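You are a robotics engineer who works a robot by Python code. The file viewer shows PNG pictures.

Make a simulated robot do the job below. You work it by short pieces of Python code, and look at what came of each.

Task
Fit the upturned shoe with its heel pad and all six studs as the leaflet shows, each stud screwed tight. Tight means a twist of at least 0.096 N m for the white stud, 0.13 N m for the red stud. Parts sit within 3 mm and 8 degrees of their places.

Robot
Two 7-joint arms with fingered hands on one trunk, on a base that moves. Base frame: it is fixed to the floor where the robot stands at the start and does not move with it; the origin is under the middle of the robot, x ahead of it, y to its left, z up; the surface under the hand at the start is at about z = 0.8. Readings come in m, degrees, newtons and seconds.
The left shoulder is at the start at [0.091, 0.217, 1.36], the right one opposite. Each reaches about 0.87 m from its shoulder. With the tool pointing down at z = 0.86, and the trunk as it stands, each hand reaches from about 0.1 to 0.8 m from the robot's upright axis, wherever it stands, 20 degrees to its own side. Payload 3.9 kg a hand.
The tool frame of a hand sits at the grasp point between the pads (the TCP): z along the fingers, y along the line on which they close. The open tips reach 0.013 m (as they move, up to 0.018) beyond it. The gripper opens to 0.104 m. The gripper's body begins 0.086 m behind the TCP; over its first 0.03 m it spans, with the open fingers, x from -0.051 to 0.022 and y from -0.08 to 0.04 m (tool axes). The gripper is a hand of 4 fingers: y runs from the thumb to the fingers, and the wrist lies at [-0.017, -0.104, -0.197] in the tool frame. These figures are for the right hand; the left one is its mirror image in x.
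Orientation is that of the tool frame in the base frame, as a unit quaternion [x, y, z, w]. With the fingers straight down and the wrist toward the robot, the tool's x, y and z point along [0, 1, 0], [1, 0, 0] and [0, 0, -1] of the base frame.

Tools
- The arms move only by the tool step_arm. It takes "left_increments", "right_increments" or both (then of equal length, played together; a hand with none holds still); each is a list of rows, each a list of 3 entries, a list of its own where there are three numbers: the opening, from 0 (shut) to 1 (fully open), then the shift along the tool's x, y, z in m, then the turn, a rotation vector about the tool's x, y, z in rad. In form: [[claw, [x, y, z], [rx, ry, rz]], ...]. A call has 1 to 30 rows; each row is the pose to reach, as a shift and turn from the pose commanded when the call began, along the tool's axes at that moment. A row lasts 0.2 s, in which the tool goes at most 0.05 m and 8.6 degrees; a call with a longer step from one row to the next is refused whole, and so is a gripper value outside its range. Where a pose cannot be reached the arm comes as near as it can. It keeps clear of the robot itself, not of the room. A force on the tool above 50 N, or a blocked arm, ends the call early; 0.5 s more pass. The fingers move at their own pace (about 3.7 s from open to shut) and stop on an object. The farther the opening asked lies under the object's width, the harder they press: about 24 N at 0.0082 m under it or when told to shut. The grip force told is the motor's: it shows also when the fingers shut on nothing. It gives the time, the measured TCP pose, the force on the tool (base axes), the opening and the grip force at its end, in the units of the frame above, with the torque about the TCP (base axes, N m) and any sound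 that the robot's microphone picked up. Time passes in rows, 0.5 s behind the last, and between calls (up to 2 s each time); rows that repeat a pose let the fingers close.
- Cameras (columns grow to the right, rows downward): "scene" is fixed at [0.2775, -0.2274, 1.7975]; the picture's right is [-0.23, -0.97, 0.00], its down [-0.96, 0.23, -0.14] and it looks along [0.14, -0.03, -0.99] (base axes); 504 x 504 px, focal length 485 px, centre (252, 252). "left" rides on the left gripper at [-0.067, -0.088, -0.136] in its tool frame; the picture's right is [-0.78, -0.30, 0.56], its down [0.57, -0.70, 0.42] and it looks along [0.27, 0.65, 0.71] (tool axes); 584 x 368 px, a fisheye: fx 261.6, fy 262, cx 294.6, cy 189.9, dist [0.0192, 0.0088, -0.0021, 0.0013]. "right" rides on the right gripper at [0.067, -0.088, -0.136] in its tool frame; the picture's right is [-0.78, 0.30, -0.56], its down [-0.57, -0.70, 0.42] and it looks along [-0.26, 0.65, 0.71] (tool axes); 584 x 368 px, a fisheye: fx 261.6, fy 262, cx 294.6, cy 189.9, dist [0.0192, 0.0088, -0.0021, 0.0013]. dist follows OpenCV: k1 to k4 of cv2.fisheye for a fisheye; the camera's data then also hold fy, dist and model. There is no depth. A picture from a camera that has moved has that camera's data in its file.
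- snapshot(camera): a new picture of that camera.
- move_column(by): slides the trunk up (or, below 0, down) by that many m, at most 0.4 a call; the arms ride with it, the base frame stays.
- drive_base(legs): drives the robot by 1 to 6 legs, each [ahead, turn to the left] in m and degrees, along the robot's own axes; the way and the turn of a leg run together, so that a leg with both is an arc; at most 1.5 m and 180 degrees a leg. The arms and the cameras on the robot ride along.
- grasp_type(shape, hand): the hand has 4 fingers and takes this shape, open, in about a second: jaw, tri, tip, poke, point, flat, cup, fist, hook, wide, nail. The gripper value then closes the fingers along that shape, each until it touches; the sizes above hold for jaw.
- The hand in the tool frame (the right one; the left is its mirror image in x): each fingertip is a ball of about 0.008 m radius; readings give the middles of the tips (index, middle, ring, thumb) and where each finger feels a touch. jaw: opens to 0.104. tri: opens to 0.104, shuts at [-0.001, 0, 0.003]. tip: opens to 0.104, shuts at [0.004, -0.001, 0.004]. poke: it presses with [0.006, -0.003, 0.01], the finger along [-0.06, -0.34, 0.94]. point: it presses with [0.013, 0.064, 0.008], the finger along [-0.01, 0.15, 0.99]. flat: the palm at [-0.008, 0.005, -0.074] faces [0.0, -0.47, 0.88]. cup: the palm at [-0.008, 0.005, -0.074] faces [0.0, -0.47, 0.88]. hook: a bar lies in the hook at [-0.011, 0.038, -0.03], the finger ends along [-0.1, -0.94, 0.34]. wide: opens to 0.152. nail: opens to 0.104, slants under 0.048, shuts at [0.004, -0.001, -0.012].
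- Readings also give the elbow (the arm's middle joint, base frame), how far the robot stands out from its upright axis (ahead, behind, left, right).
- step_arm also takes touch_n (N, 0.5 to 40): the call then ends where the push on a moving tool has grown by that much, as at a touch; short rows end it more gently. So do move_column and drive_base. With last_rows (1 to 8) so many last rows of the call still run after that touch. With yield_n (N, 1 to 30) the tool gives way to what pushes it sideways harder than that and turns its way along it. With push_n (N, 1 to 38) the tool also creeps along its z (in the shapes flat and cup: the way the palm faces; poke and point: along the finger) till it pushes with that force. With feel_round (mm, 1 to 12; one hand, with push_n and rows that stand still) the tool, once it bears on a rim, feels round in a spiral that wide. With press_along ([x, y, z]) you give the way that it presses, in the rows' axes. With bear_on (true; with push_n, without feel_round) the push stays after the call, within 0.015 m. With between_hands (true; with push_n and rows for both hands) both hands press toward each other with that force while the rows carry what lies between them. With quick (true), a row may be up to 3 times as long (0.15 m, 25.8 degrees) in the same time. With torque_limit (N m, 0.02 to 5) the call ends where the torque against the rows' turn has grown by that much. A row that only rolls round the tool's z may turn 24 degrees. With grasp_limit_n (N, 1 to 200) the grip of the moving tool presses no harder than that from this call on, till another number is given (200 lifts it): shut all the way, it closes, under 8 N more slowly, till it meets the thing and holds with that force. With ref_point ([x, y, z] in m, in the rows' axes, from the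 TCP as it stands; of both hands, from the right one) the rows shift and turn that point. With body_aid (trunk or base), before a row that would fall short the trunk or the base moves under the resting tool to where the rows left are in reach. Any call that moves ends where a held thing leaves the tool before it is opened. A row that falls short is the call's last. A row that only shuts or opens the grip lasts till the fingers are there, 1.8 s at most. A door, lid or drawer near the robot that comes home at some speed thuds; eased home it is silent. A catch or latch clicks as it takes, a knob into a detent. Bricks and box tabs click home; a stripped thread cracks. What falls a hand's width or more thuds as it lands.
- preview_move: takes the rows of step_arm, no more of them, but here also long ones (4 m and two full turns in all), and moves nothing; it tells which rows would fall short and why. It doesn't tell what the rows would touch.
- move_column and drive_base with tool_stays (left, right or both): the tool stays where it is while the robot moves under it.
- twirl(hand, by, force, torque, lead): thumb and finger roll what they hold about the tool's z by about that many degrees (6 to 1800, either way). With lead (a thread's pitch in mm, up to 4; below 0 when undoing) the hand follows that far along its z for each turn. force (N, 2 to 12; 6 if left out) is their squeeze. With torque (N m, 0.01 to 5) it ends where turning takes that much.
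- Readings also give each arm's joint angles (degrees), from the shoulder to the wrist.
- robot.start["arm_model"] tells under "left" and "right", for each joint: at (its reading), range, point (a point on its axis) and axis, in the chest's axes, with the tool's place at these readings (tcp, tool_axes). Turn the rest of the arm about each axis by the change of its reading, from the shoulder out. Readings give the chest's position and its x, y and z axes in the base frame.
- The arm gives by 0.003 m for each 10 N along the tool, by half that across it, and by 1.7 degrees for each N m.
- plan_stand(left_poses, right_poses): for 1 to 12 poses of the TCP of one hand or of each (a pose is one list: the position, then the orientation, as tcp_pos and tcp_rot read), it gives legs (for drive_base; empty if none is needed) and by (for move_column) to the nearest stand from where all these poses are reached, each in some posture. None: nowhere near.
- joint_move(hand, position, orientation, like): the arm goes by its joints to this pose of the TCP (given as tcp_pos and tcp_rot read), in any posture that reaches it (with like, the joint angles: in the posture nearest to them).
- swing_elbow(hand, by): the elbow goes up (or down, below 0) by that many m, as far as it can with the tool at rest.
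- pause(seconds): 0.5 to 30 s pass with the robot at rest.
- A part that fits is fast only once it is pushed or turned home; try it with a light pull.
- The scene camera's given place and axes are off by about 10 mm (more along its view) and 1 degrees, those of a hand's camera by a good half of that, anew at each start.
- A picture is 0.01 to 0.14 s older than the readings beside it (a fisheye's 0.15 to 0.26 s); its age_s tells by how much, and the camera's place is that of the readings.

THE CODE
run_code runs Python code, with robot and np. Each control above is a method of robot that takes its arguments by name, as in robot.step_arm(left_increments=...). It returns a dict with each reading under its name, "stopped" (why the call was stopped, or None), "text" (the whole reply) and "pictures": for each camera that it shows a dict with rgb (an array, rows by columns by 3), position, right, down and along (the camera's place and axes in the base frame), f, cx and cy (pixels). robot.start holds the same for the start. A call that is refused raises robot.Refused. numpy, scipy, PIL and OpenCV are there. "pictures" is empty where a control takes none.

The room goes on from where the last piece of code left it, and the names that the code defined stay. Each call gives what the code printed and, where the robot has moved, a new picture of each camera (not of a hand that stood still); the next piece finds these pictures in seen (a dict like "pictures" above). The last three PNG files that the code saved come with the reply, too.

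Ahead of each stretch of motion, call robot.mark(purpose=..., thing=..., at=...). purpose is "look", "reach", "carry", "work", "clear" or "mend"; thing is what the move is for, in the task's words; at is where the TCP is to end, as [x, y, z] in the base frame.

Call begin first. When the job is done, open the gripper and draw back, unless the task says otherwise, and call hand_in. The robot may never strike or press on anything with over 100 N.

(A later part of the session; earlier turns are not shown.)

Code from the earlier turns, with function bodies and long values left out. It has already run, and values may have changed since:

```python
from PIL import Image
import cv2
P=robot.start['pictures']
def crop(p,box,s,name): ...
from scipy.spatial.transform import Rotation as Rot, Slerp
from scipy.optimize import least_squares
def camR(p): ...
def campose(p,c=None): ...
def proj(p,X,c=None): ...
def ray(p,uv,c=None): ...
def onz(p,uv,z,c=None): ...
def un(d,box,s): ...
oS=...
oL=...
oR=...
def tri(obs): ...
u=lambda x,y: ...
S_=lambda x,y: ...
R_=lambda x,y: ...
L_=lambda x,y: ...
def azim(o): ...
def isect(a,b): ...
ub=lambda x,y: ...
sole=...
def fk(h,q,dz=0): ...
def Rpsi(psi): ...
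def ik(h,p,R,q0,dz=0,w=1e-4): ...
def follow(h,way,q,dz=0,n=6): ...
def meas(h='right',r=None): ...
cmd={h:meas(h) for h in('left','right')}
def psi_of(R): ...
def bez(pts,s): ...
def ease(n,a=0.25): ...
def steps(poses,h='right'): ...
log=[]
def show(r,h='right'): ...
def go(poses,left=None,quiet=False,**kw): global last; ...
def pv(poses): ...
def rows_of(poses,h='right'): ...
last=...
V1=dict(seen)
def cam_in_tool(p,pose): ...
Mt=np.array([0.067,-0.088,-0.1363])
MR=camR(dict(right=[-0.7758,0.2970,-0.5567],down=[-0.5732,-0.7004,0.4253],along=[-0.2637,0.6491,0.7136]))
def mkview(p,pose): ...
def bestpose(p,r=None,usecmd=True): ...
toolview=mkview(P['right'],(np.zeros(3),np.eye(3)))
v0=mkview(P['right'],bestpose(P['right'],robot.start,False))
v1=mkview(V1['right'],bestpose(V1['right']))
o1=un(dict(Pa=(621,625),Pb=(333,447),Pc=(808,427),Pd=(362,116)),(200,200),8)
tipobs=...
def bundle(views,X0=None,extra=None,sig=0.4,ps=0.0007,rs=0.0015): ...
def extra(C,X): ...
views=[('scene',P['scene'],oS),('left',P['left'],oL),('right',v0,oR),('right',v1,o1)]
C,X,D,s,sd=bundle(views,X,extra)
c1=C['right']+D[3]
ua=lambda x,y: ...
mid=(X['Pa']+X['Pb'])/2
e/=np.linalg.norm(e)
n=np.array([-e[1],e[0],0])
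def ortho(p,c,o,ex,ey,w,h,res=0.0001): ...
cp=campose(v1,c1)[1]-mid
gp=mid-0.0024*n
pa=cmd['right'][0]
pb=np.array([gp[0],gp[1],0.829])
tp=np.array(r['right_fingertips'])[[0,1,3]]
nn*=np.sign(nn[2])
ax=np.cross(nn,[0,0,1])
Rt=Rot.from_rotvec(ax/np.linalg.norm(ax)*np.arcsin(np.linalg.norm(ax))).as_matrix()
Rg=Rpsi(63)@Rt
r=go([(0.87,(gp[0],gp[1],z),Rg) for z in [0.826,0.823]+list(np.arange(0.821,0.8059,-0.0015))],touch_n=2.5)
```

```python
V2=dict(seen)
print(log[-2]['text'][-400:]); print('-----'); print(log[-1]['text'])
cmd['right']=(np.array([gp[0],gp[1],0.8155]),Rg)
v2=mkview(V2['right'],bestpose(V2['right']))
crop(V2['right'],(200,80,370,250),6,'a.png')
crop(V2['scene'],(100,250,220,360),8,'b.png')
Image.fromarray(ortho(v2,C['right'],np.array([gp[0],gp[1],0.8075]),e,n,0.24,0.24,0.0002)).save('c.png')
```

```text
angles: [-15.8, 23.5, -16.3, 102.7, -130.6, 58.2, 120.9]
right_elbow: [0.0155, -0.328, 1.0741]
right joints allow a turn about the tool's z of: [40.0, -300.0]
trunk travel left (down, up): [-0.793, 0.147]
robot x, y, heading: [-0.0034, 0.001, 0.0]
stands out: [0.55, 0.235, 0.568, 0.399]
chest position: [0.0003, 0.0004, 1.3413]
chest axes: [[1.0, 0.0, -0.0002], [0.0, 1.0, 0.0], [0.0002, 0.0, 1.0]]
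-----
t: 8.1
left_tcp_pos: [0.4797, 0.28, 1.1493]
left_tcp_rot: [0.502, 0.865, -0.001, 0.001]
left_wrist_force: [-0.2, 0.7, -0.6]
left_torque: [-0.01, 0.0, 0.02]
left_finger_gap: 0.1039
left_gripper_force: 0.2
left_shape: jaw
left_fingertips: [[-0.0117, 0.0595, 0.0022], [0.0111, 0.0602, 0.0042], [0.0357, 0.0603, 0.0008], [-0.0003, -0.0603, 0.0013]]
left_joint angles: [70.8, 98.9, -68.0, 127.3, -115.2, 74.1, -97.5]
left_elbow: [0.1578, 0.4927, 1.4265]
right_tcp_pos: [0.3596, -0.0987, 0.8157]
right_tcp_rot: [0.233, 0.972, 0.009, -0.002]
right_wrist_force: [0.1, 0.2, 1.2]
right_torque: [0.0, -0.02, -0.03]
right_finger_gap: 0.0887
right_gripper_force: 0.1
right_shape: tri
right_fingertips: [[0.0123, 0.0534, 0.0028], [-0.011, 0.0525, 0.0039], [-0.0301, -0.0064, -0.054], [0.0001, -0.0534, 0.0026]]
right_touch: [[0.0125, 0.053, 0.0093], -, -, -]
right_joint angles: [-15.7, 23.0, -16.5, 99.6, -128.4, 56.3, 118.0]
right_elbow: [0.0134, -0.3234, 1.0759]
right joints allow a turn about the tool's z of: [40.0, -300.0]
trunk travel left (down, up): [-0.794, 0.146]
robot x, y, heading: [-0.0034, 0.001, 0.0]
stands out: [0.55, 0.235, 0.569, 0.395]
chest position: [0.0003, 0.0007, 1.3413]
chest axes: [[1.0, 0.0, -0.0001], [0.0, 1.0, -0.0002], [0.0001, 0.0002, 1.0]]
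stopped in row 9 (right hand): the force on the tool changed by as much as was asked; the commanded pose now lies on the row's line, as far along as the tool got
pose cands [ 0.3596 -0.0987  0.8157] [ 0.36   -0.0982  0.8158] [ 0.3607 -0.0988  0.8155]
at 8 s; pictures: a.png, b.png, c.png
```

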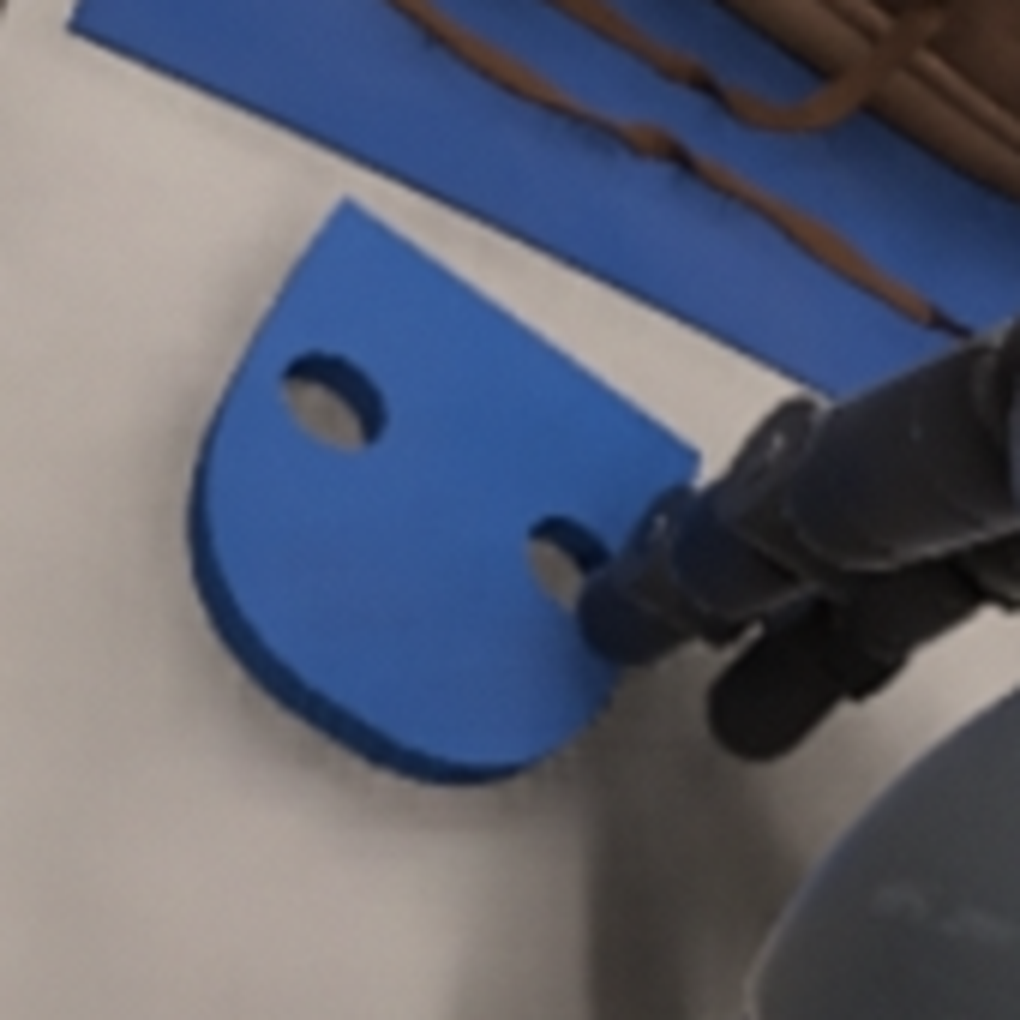

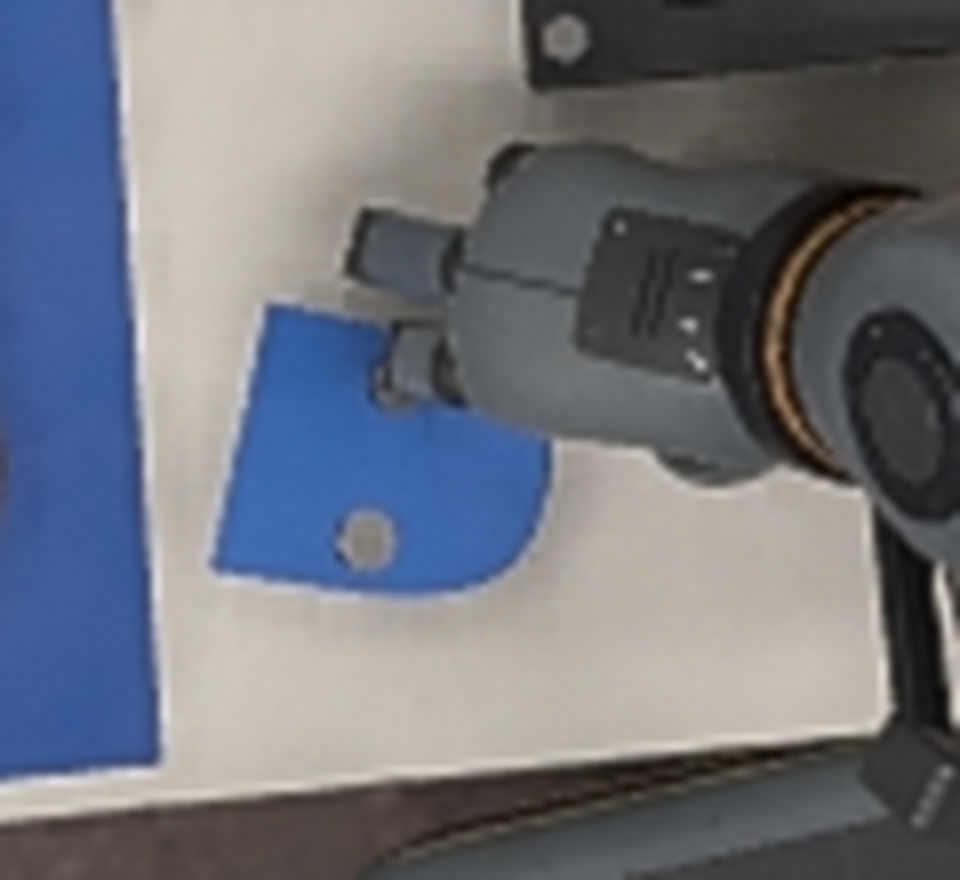

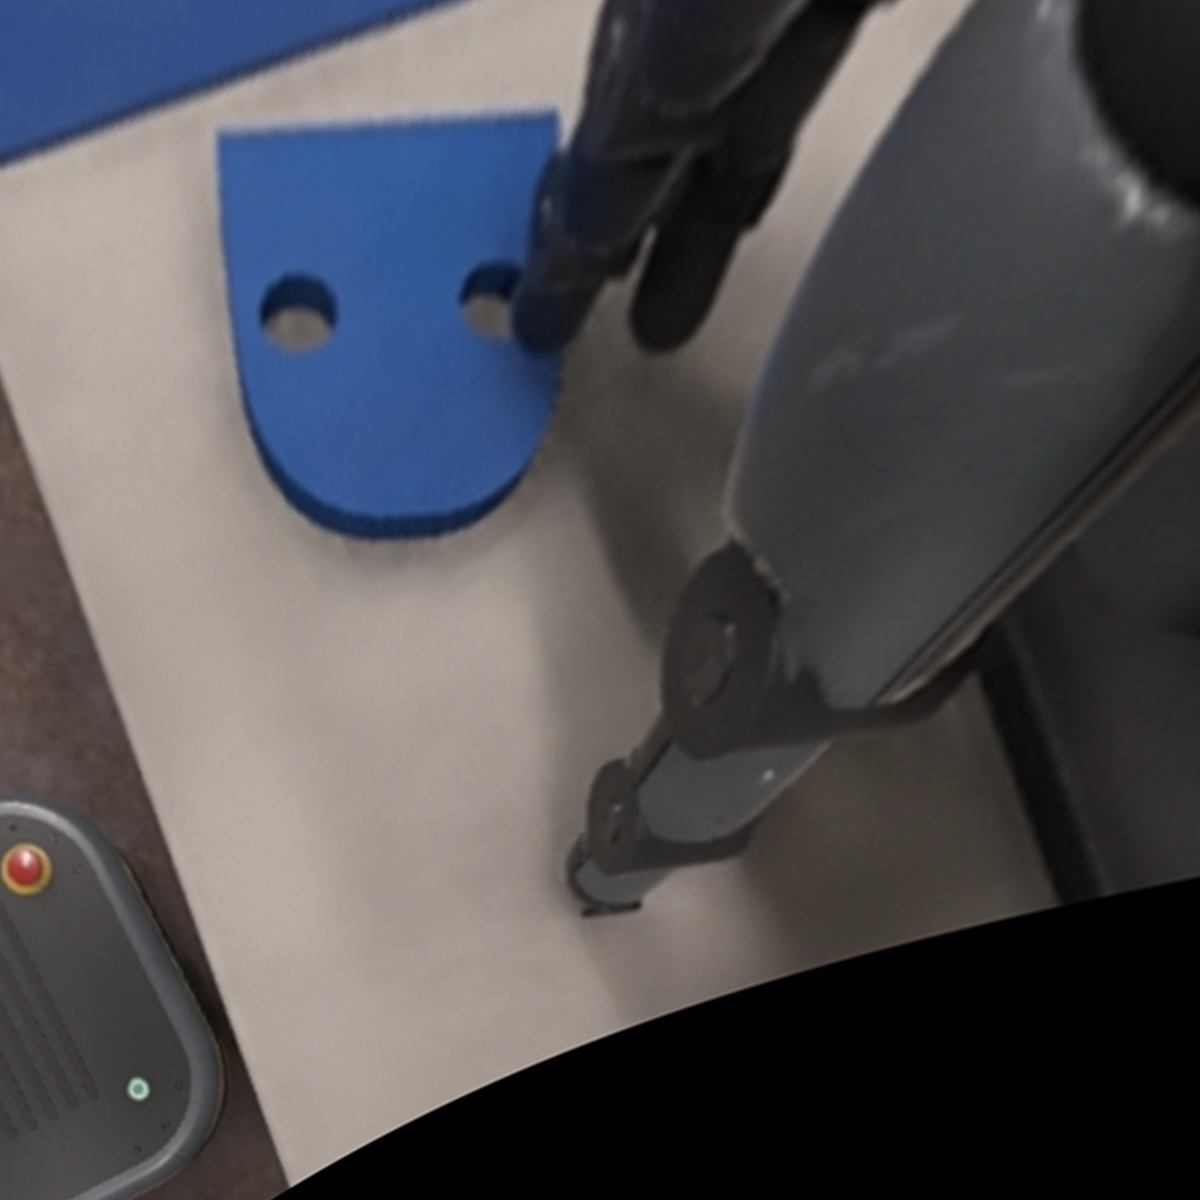

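```python
og=np.array([gp[0],gp[1],0.8075])
def fromortho(x,y): return og+(x-600)*0.0002*e+(600-y)*0.0002*n
o2={k:proj(v2,fromortho(*q),C['right'])[0] for k,q in dict(Qb=(298.5,313),Qc=(559,108),Qd=(215,129)).items()}
o2.update(un(dict(M1=(69,27)),(200,80),6))
oS.update(un(dict(Qb=(367,540),Qc=(266,302),Qd=(211,568)),(100,250),8))
views.append(('right',v2,o2))
def extra(C,X):
    r=[]
    for grp in (['Pa','Pb','Pc','Pd','Qb','Qc','Qd'],['F1','F2','F3','F4'],['H1','H2'],['T1','T2','T3','T4'],['M1','M2'],['B1','B2']):
        z=np.array([X[k][2] for k in grp]); r+=list((z-z.mean())/0.0003)
    r.append((X['Qb'][2]-0.807)/0.001)
    return np.array(r)
C,X,D,s,sd=bundle(views,X,extra)
print(C['right'],sd[0]['right'],np.sqrt(np.mean(s.fun**2)))
for k in ['Qb','Qc','Qd','H1','H2','M1']: print(k,X[k],sd[1][k])
e2=X['Qc']-X['Qd']; e2[2]=0; e2/=np.linalg.norm(e2); n2=np.array([-e2[1],e2[0],0]); psi2=np.degrees(np.arctan2(n2[1],n2[0]))
gp2=(X['Qc']+X['Qd'])/2-0.0392*n2; print(gp2,psi2)
robot.mark(purpose='mend',thing='heel pad',at=[float(gp2[0]),float(gp2[1]),0.826])
pa=cmd['right'][0]; pb=np.array([gp2[0],gp2[1],0.826])
r=go([(0.87,bez([pa,pa+[0,0,0.03],pb+[0,0,0.012],pb],s),Rpsi(63+(psi2-63)*s)@Rt) for s in ease(7)])
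```

```text
[-0.001  -0.0005 -0.0039  0.0022  0.0016 -0.0092] [0.0008 0.0011 0.0016 0.0044 0.0029 0.0029] 0.449644215750304
Qb [ 0.3334 -0.0199  0.8072] [0.0011 0.0012 0.0009]
Qc [ 0.3983 -0.0071  0.8072] [0.0013 0.0012 0.001 ]
Qd [0.3352 0.0201 0.8072] [0.0012 0.0014 0.001 ]
H1 [ 0.4948 -0.1321  0.9511] [0.0015 0.0011 0.002 ]
H2 [ 0.4548 -0.1268  0.9511] [0.0014 0.0011 0.0019]
M1 [0.291 0.043 0.801] [0.0012 0.0016 0.0014]
[ 0.3512 -0.0295  0.8072] 66.66477702792551
t: 9.9
right_tcp_pos: [0.3512, -0.0292, 0.8262]
right_tcp_rot: [0.204, 0.979, 0.006, -0.005]
right_wrist_force: [0.1, -0.3, 0.0]
right_torque: [0.01, -0.01, 0.0]
right_finger_gap: 0.091
right_gripper_force: 0.0
right_shape: tri
right_fingertips: [[0.012, 0.0533, 0.0039], [-0.011, 0.0525, 0.0039], [-0.0301, -0.0064, -0.054], [0.0001, -0.0534, 0.0026]]
right_joint angles: [-12.7, 18.1, -23.0, 101.1, -137.3, 58.4, 124.6]
right_elbow: [0.0284, -0.3009, 1.0642]
right joints allow a turn about the tool's z of: [30.0, -310.0]
chest position: [0.0003, 0.0004, 1.3413]
at 10 s; pictures: scene, right
```

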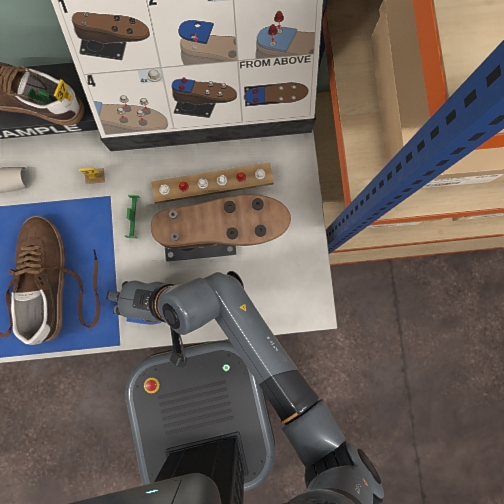

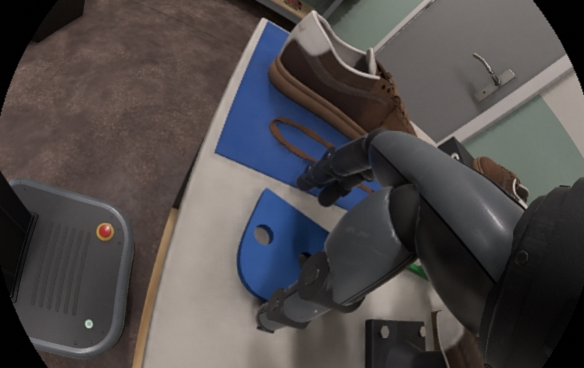

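```python
V3=dict(seen); pose=bestpose(V3['right']); v3=mkview(V3['right'],pose)
im=ortho(v3,C['right'],gp2,e2,n2,0.16,0.16,0.0002).copy()
for t in np.array(last['right_fingertips'])[[0,1,3]]:
    w=pose[0]+pose[1]@t-gp2; cv2.circle(im,(int(400+w@e2/0.0002),int(400-w@n2/0.0002)),37,(255,0,0),1); print(w@e2,w@n2,w[2])
Image.fromarray(im).save('a.png')
```

```text
pose cands [ 0.3512 -0.0292  0.8262] [ 0.3509 -0.03    0.8275] [ 0.3512 -0.0295  0.826 ]
-0.011861116268694499 0.053309882114734995 0.016086726960190645
0.011132660143729278 0.052395716419669135 0.015785816047411805
-0.000487209597314056 -0.05345514094789579 0.01631931558126687
at 10 s; pictures: a.png
```

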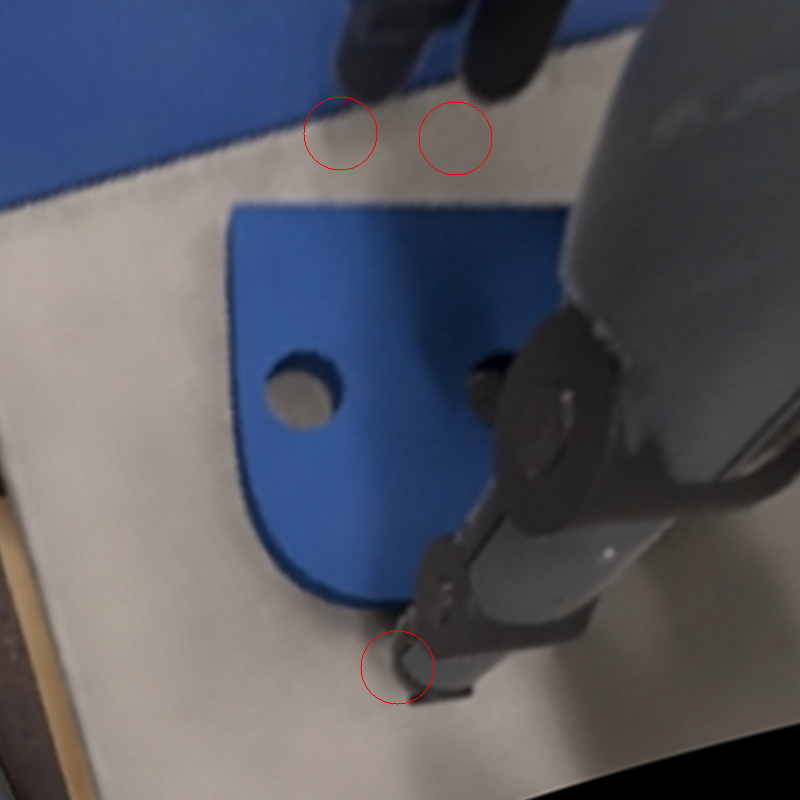

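```python
Rg=Rpsi(psi2)@Rt
robot.mark(purpose='reach',thing='heel pad',at=[float(gp2[0]),float(gp2[1]),0.812])
r=go([(0.82,(gp2[0],gp2[1],z),Rg) for z in [0.822,0.818,0.815]+list(np.arange(0.8135,0.8059,-0.0015))],touch_n=3)
zc=r['right_tcp_pos'][2]; cmd['right']=(np.array([gp2[0],gp2[1],zc]),Rg)
if r['stopped'] and zc<0.8145:
    r=go([(0.62,cmd['right'][0],Rg)]*3,grasp_limit_n=8,push_n=3)
```

```text
t: 12.0
right_tcp_pos: [0.3503, -0.0291, 0.8132]
right_tcp_rot: [0.204, 0.979, 0.007, -0.005]
right_wrist_force: [0.8, 0.5, 1.3]
right_torque: [0.03, -0.02, 0.01]
right_finger_gap: 0.0844
right_gripper_force: 0.2
right_shape: tri
right_fingertips: [[0.011, 0.0496, 0.0037], [-0.0107, 0.0503, 0.0042], [-0.0301, -0.0064, -0.054], [0.0, -0.0515, 0.003]]
right_touch: [-, [-0.0159, 0.052, 0.0132], -, -]
right_joint angles: [-12.6, 17.6, -23.3, 98.4, -136.7, 56.3, 122.8]
right_elbow: [0.0281, -0.2989, 1.0656]
right joints allow a turn about the tool's z of: [30.0, -310.0]
chest position: [0.0001, 0.0005, 1.3413]
stopped in row 8 (right hand): the force on the tool changed by as much as was asked; the commanded pose now lies on the row's line, as far along as the tool got
t: 13.5
right_tcp_pos: [0.3499, -0.0289, 0.8115]
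right_tcp_rot: [0.202, 0.979, 0.007, -0.005]
right_wrist_force: [0.0, -0.2, 3.6]
right_mean force: [-0.89, -1.44, 4.11]
right_torque: [-0.02, 0.02, 0.0]
right_finger_gap: 0.0746
right_gripper_force: 8.0
right_shape: tri
right_fingertips: [[0.0104, 0.0444, 0.0037], [-0.0107, 0.0446, 0.0031], [-0.0302, -0.0076, -0.0607], [0.0005, -0.0465, 0.0029]]
right_touch: [[0.0108, 0.0395, 0.006], [-0.0109, 0.0389, 0.0062], -, [-0.0001, -0.0412, 0.0042]]
right_joint angles: [-12.6, 17.8, -23.3, 98.3, -136.3, 56.3, 122.3]
right_elbow: [0.0305, -0.2989, 1.0649]
right joints allow a turn about the tool's z of: [30.0, -310.0]
chest position: [-0.0002, 0.0003, 1.3413]
at 14 s; pictures: scene, right
```

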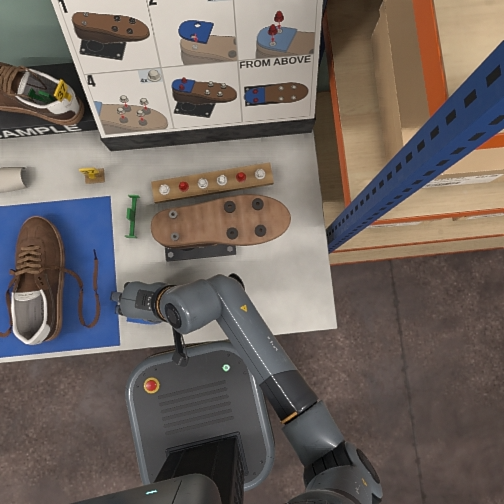

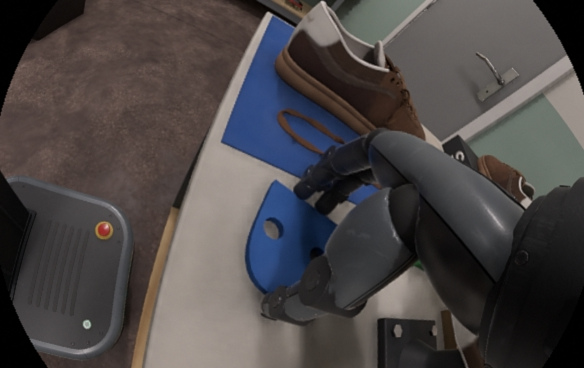

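```python
V4=dict(seen); pose4=bestpose(V4['right'],usecmd=False)
cmd['right']=(np.array([gp2[0],gp2[1],0.8108]),Rg)
robot.mark(purpose='carry',thing='heel pad',at=[0.475,-0.127,0.957])
r=go([(0.62,(gp2[0],gp2[1],z),Rg) for z in [0.814,0.820,0.828,0.836]])
```

```text
pose cands [ 0.3499 -0.0289  0.8115] [ 0.35   -0.029   0.8122]
t: 14.7
right_tcp_pos: [0.3505, -0.0284, 0.8371]
right_tcp_rot: [0.202, 0.979, 0.007, -0.004]
right_wrist_force: [-0.9, 0.3, -0.3]
right_torque: [0.01, 0.01, -0.01]
right_finger_gap: 0.0744
right_gripper_force: 4.9
right_shape: tri
right_fingertips: [[0.0111, 0.0448, 0.0037], [-0.0115, 0.0447, 0.0044], [-0.0303, -0.0053, -0.0614], [0.0005, -0.0465, 0.0029]]
right_touch: [[0.012, 0.0389, 0.0067], [-0.011, 0.0393, 0.0068], -, [-0.0002, -0.0398, 0.0061]]
right_joint angles: [-12.9, 18.4, -22.8, 103.0, -137.3, 59.6, 125.3]
right_elbow: [0.0297, -0.3034, 1.0654]
right joints allow a turn about the tool's z of: [30.0, -310.0]
chest position: [0.0003, 0.0006, 1.3413]
at 15 s; pictures: scene, right
```

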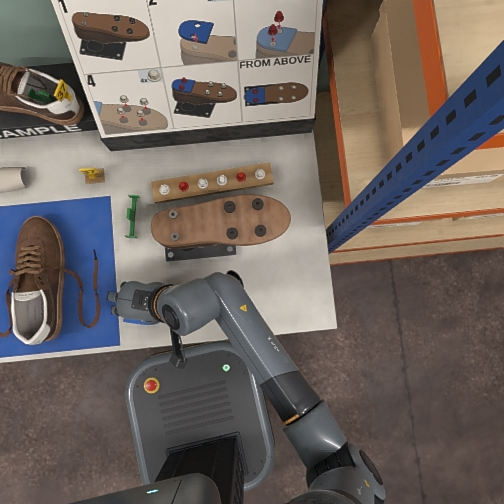

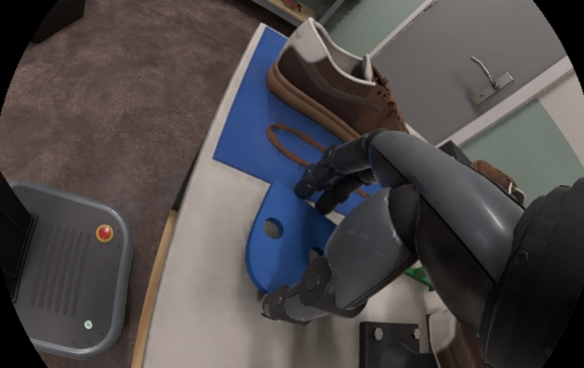

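```python
V5=dict(seen)
def pair(ps,box,s,name,gain=1.0):
    ims=[np.array(Image.fromarray(p['rgb']).crop(box).resize((int((box[2]-box[0])*s),int((box[3]-box[1])*s)),Image.LANCZOS)) for p in ps]
    Image.fromarray(np.clip(np.hstack(ims)*gain,0,255).astype(np.uint8)).save(name)
pair([V4['right'],V5['right']],(235,165,355,330),6,'a.png',1.3)
```

```text
at 15 s; pictures: a.png
```

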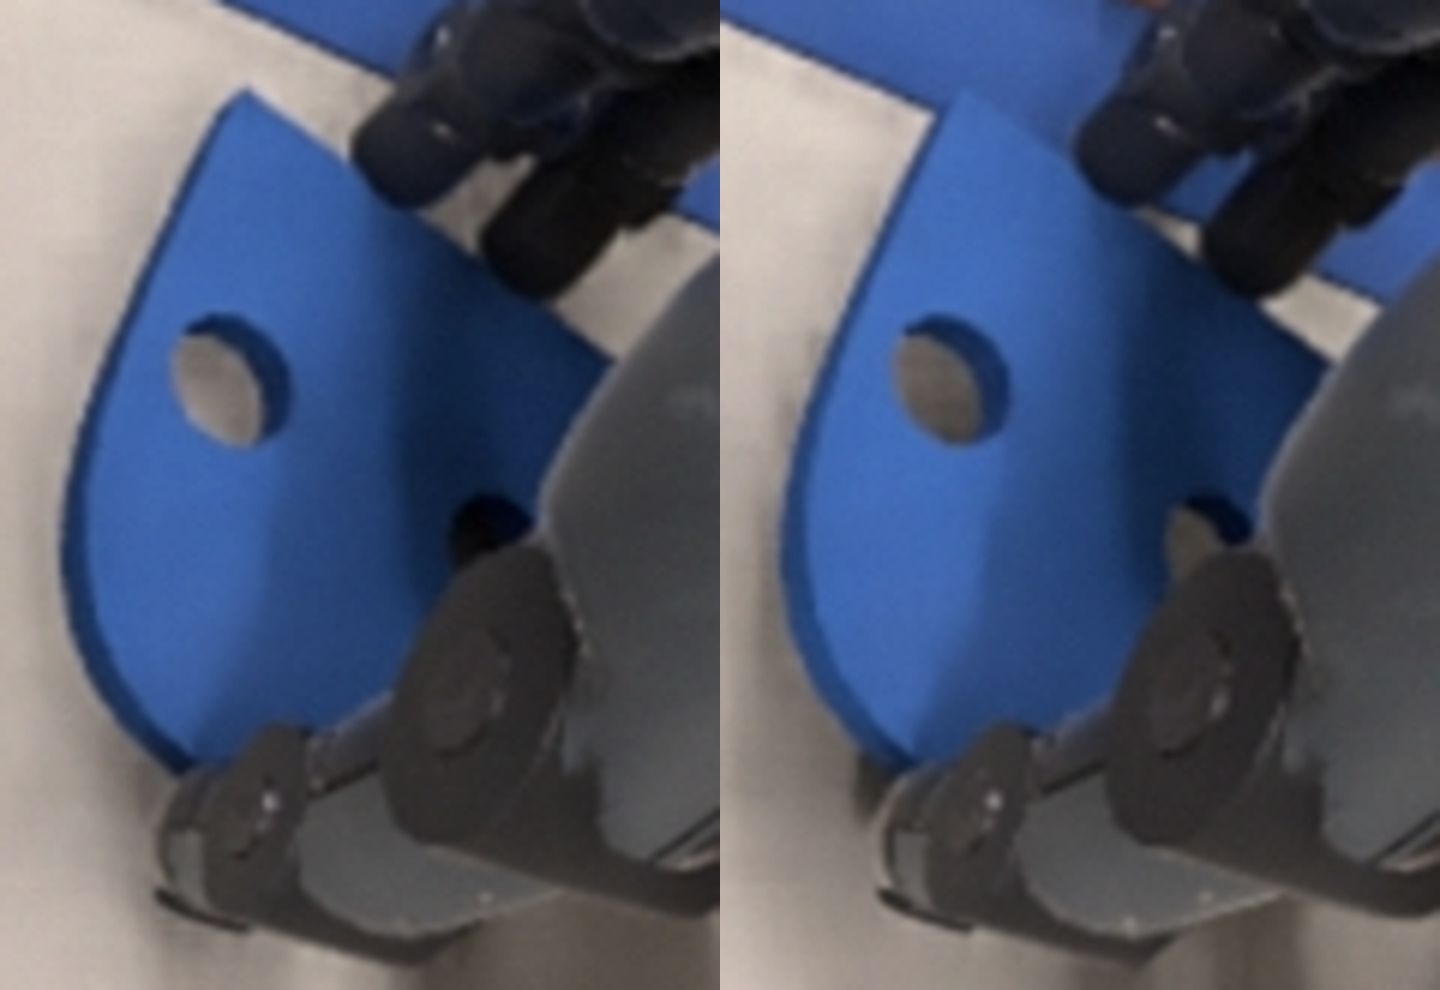

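```python
hv=X['H1']-X['H2']; psiH=np.degrees(np.arctan2(hv[1],hv[0]))+270; print(psiH)
pa=cmd['right'][0]; pb=np.array([0.415,-0.122,0.988])
pr=[(0.62,bez([pa,(0.345,-0.035,0.99),(0.36,-0.07,0.995),(0.40,-0.11,0.99),pb],s),Rpsi(psi2+(psiH-psi2)*s)@Rt) for s in ease(30,0.18)]
print(steps(pr))
# clearance of hand points to the shoe
from matplotlib.path import Path
handpts=np.array([[x,y,z] for x in(-.051,.034) for y in(-.06,.06) for z in(0.012,-.06)]+[[.085,-.105,-.12],[-.051,-.1,-.12]])
def clear_shoe(poses):
    out=[]
    for g,p,R in poses:
        W=np.array(p)+handpts@R.T
        d=np.array([-cv2.pointPolygonTest((sole[:,:2]*1000).astype(np.float32),(float(w[0]*1000),float(w[1]*1000)),True)/1000 for w in W])
        out.append(np.min(np.hypot(np.maximum(d,0),np.maximum(W[:,2]-0.953,0))))
    return np.array(out)
print(clear_shoe(pr).round(3))
t=robot.preview_move(right_increments=rows_of(pr))['text']; print(t)
if t.startswith('every') and clear_shoe(pr).min()>0.015: r=go(pr)
```

```text
262.45715207156655
(np.float64(0.017503908716242873), np.float64(7.959039635920398))
Traceback (most recent call last):
  File "code19", line 7, in <module>
    from matplotlib.path import Path
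ModuleNotFoundError: No module named 'matplotlib'
at 15 s; pictures: none, as the robot has not moved
```

```python
handpts=np.array([[x,y,z] for x in(-.051,.034) for y in(-.06,.06) for z in(0.012,-.06)]+[[.085,-.105,-.12],[-.051,-.1,-.12]])
def clear_shoe(poses):
    out=[]
    for g,p,R in poses:
        W=np.array(p)+handpts@R.T
        d=np.array([-cv2.pointPolygonTest((sole[:,:2]*1000).astype(np.float32),(float(w[0]*1000),float(w[1]*1000)),True)/1000 for w in W])
        out.append(np.min(np.hypot(np.maximum(d,0),np.maximum(W[:,2]-0.953,0))))
    return np.array(out)
print(clear_shoe(pr).round(3))
t=robot.preview_move(right_increments=rows_of(pr))['text']; print(t)
if t.startswith('every') and clear_shoe(pr).min()>0.015: r=go(pr)
```

```text
[0.065 0.063 0.059 0.053 0.047 0.042 0.037 0.033 0.031 0.032 0.036 0.04  0.044 0.035 0.027 0.023 0.022 0.023 0.024 0.024 0.024 0.024 0.024 0.024 0.025 0.027
 0.025 0.024 0.024 0.024]
every row is in reach
right fingertips at the last pose, as now bent (base frame): [[0.419, -0.167, 0.985], [0.397, -0.164, 0.985], [0.385, -0.111, 1.05], [0.42, -0.076, 0.985]]
t: 21.0
right_tcp_pos: [0.4137, -0.1216, 0.9877]
right_tcp_rot: [0.998, -0.067, 0.004, 0.006]
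right_wrist_force: [-0.1, 0.0, 0.1]
right_torque: [0.0, 0.0, -0.02]
right_finger_gap: 0.0745
right_gripper_force: 5.4
right_shape: tri
right_fingertips: [[0.0111, 0.0448, 0.0037], [-0.0115, 0.0447, 0.0044], [-0.0302, -0.0059, -0.0612], [0.0005, -0.0465, 0.0029]]
right_touch: [[0.0108, 0.0385, 0.0074], [-0.0107, 0.038, 0.0062], -, [-0.0003, -0.0395, 0.0054]]
right_joint angles: [84.3, 39.9, -100.4, 98.6, -97.5, 99.0, -5.8]
right_elbow: [0.3676, -0.3076, 1.3499]
right joints allow a turn about the tool's z of: [190.0, -220.0]
chest position: [0.0003, 0.0005, 1.3406]
at 21 s; pictures: scene, right
```

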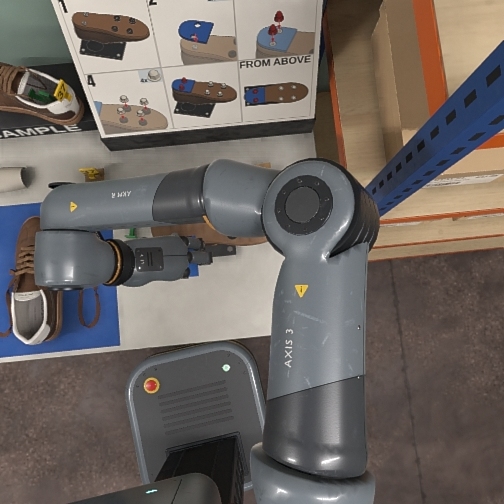

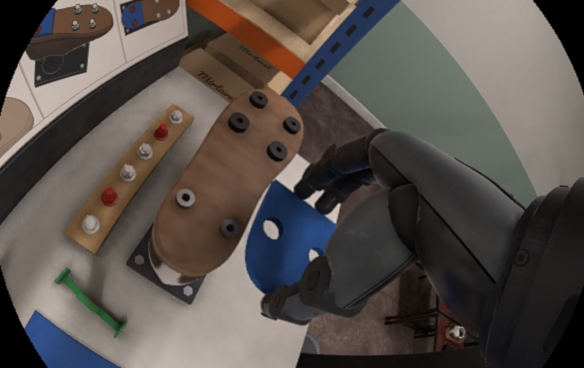

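```python
V6=dict(seen); pose6=bestpose(V6['right']); v6=mkview(V6['right'],pose6)
pair([v6],(160,80,330,260),7,'a.png',1.35)
pair([v6],(55,95,205,265),7,'b.png',1.2)
pair([v6],(120,170,340,320),6,'c.png',1.3)
for k in ['H1','H2','F1','F2','F3','F4']: print(k,(proj(v6,X[k],C['right'])+.5-[160,80])*7)
```

```text
pose cands [ 0.4137 -0.1216  0.9877] [ 0.4138 -0.1202  0.9887] [ 0.415 -0.122  0.988]
H1 [[171.6018 818.4185]]
H2 [[ 482.07   1033.9585]]
F1 [[564.5642 281.3641]]
F2 [[832.7866 481.488 ]]
F3 [[702.4784 121.0934]]
F4 [[937.5209 304.4248]]
at 21 s; pictures: a.png, b.png, c.png
```

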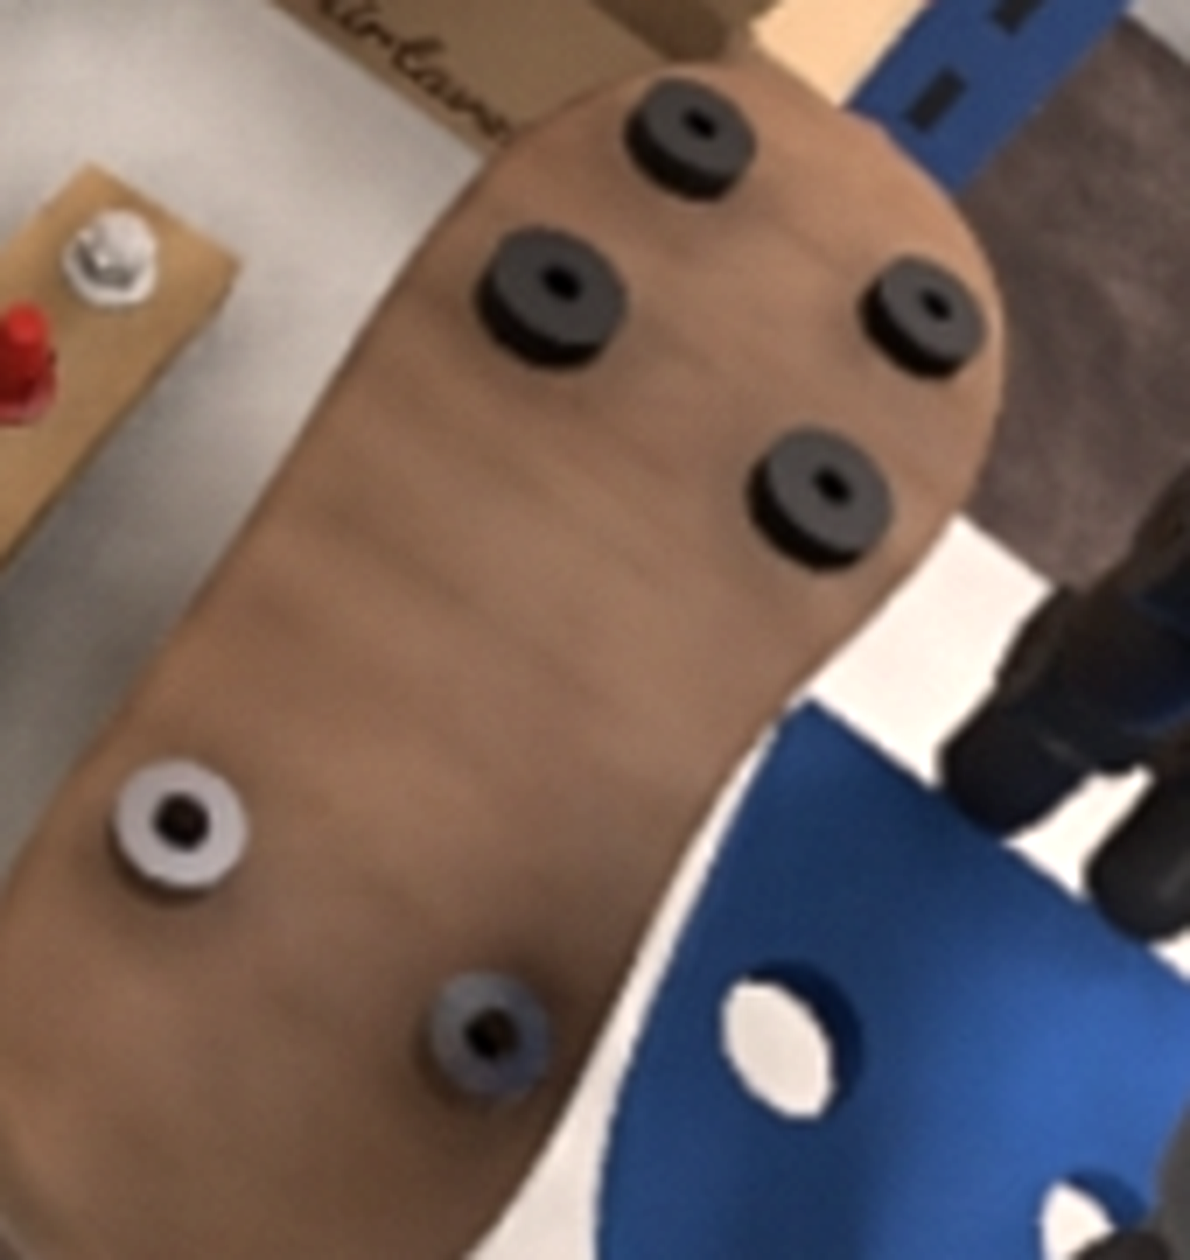

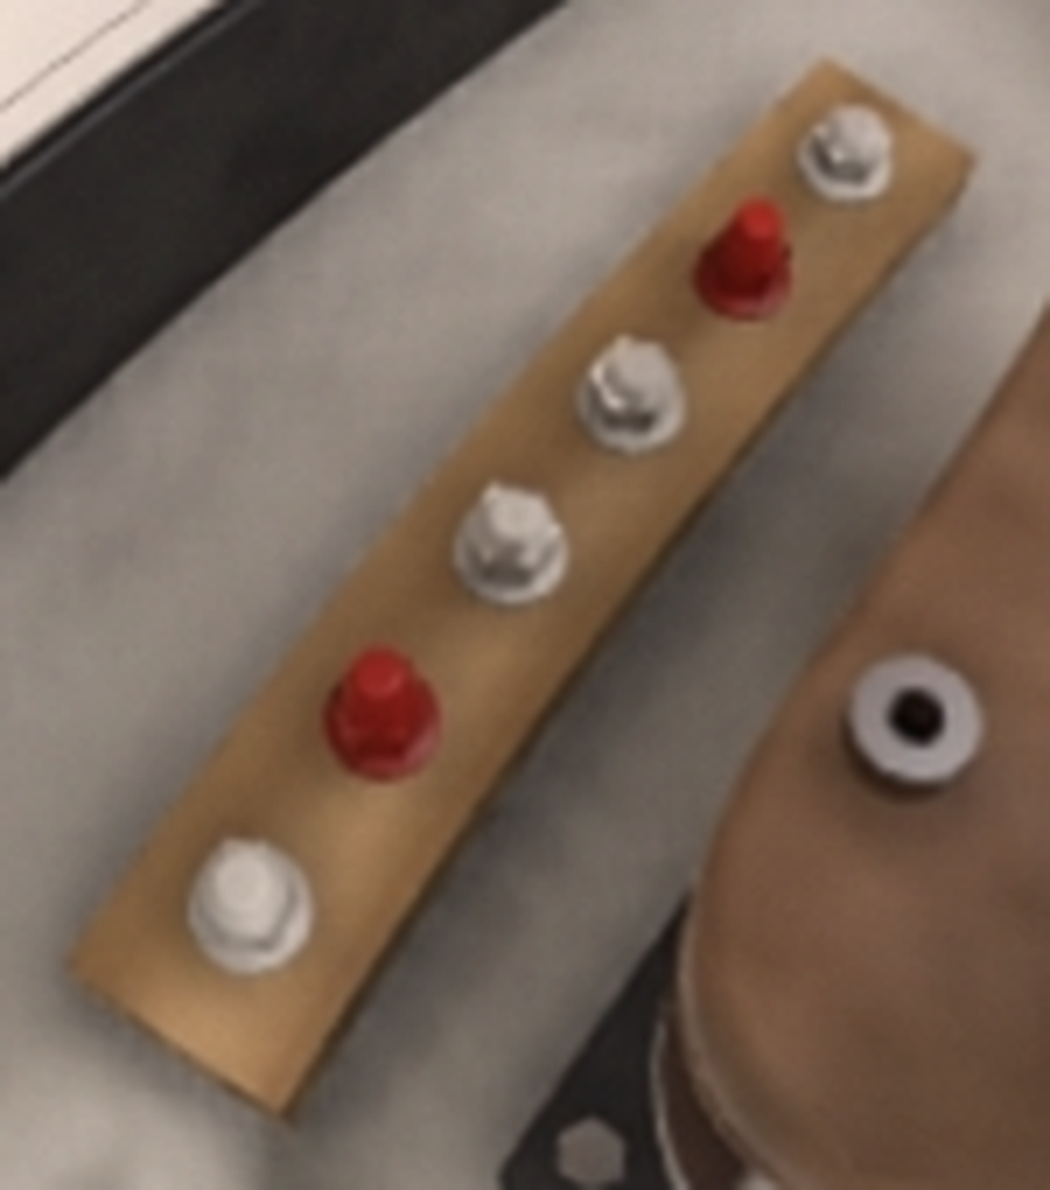

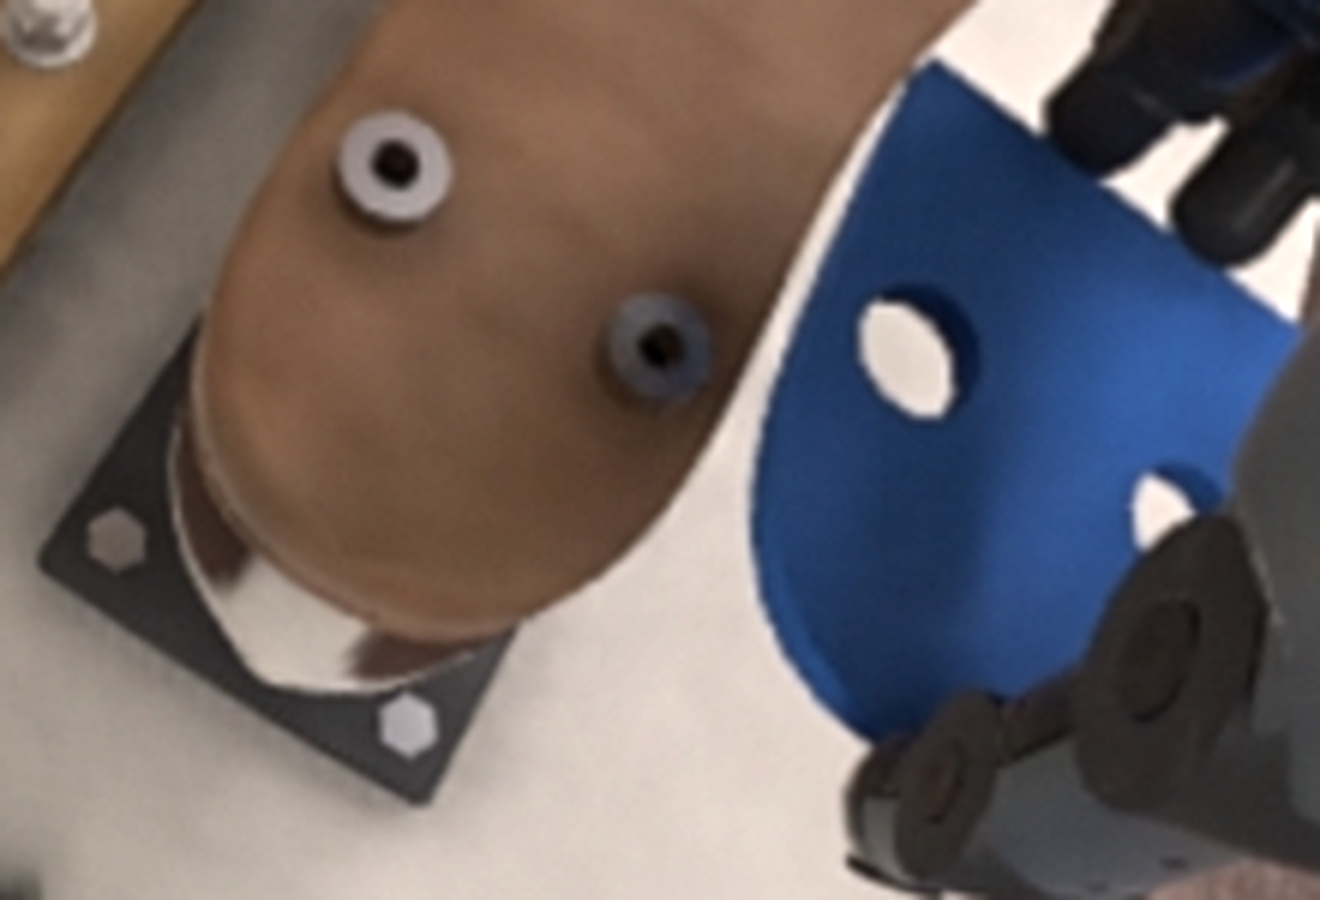

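```python
o6=un(dict(H1=(181,823),H2=(489,1034),F1=(559,284),F2=(829,488),F3=(699,125),F4=(932,308)),(160,80),7)
o6.update(un(dict(T1=(68,966),T2=(824,56),T3=(977,154),T4=(283,1118),S1=(248,894),S2=(380,692),S3=(512,534),S4=(636,381),S5=(752,248),S6=(852,142),S2t=(379,671),S5t=(762,217)),(55,95),7))
o6.update(un(dict(B1=(408,725),C1=(422,806)),(120,170),6))
oS.update(un(dict(S2t=(437,206),S5t=(788,149)),(110,150),6))
oR.update(un(dict(S2t=(717,274),S5t=(958,476)),(30,100),6))
o3={k:proj(v3,gp2+(q[0]-400)*0.0002*e2+(400-q[1])*0.0002*n2,C['right'])[0] for k,q in dict(Qb=(304,390),Qd=(232,204)).items()}
views+= [('right',v3,o3),('right',v6,o6)]
C,X,D,s,sd=bundle(views,X,extra)
print(C['right'],sd[0]['right'],np.sqrt(np.mean(s.fun**2))); print(D[-1])
for k in X:
    if k[0] in 'HFST': print(k,X[k],sd[1][k])
c6=C['right']+D[-1]
Rl=Rpsi(psiH); ex=-Rl[:,0]; ey=Rl[:,1]
def truepose(v,d):
    Ra,ta=campose(v,C['right']); Rb,tb=campose(v,C['right']+d); dR=Rb@Ra.T
    return tb+dR@(v['pose'][0]-ta), dR@v['pose'][1]
tp6=truepose(v6,D[-1]); print(tp6[0],psi_of(tp6[1]))
Hm=(X['H1']+X['H2'])/2
a=ortho(v6,c6,tp6[0]-[0,0,0.0048],ex,ey,0.08,0.09); b=ortho(v6,c6,Hm,ex,ey,0.08,0.09)
Image.fromarray(np.clip(np.hstack([a,b])*1.4,0,255).astype(np.uint8)).save('a.png')
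```

```text
[-0.0013 -0.001  -0.0038  0.0005  0.002  -0.0081] [0.0006 0.0009 0.0009 0.0034 0.0022 0.0023] 0.5093251147946989
[-0.0002 -0.0002  0.0001 -0.0006  0.0002  0.001 ]
F1 [ 0.4854 -0.2323  0.9524] [0.0007 0.0007 0.001 ]
F2 [ 0.4382 -0.2265  0.9523] [0.0006 0.0006 0.001 ]
F3 [ 0.4792 -0.2822  0.9524] [0.0007 0.0007 0.001 ]
F4 [ 0.4316 -0.2759  0.9523] [0.0007 0.0007 0.001 ]
H1 [ 0.4942 -0.132   0.9519] [0.0006 0.0007 0.001 ]
H2 [ 0.4547 -0.1268  0.9519] [0.0006 0.0006 0.001 ]
S1 [ 0.579  -0.1113  0.826 ] [0.0012 0.0009 0.003 ]
S2 [ 0.5769 -0.1513  0.8291] [0.0011 0.001  0.0025]
S2t [ 0.5772 -0.1513  0.8374] [0.001  0.0009 0.0018]
S3 [ 0.5748 -0.1908  0.8253] [0.001  0.001  0.0023]
S4 [ 0.572  -0.2302  0.8273] [0.001  0.0011 0.0021]
S5 [ 0.5695 -0.2695  0.8289] [0.001  0.0012 0.0021]
S5t [ 0.5702 -0.2714  0.8369] [0.001  0.001  0.0017]
S6 [ 0.5675 -0.31    0.8252] [0.0011 0.0011 0.0019]
T1 [ 0.6024 -0.0877  0.8163] [0.001  0.0009 0.0017]
T2 [ 0.5884 -0.3372  0.8163] [0.0012 0.0012 0.0017]
T3 [ 0.5446 -0.3338  0.8164] [0.001  0.0011 0.0017]
T4 [ 0.5586 -0.085   0.8163] [0.0009 0.0008 0.0017]
[ 0.4143 -0.1213  0.9879] -97.78454707814944
at 21 s; pictures: a.png
```

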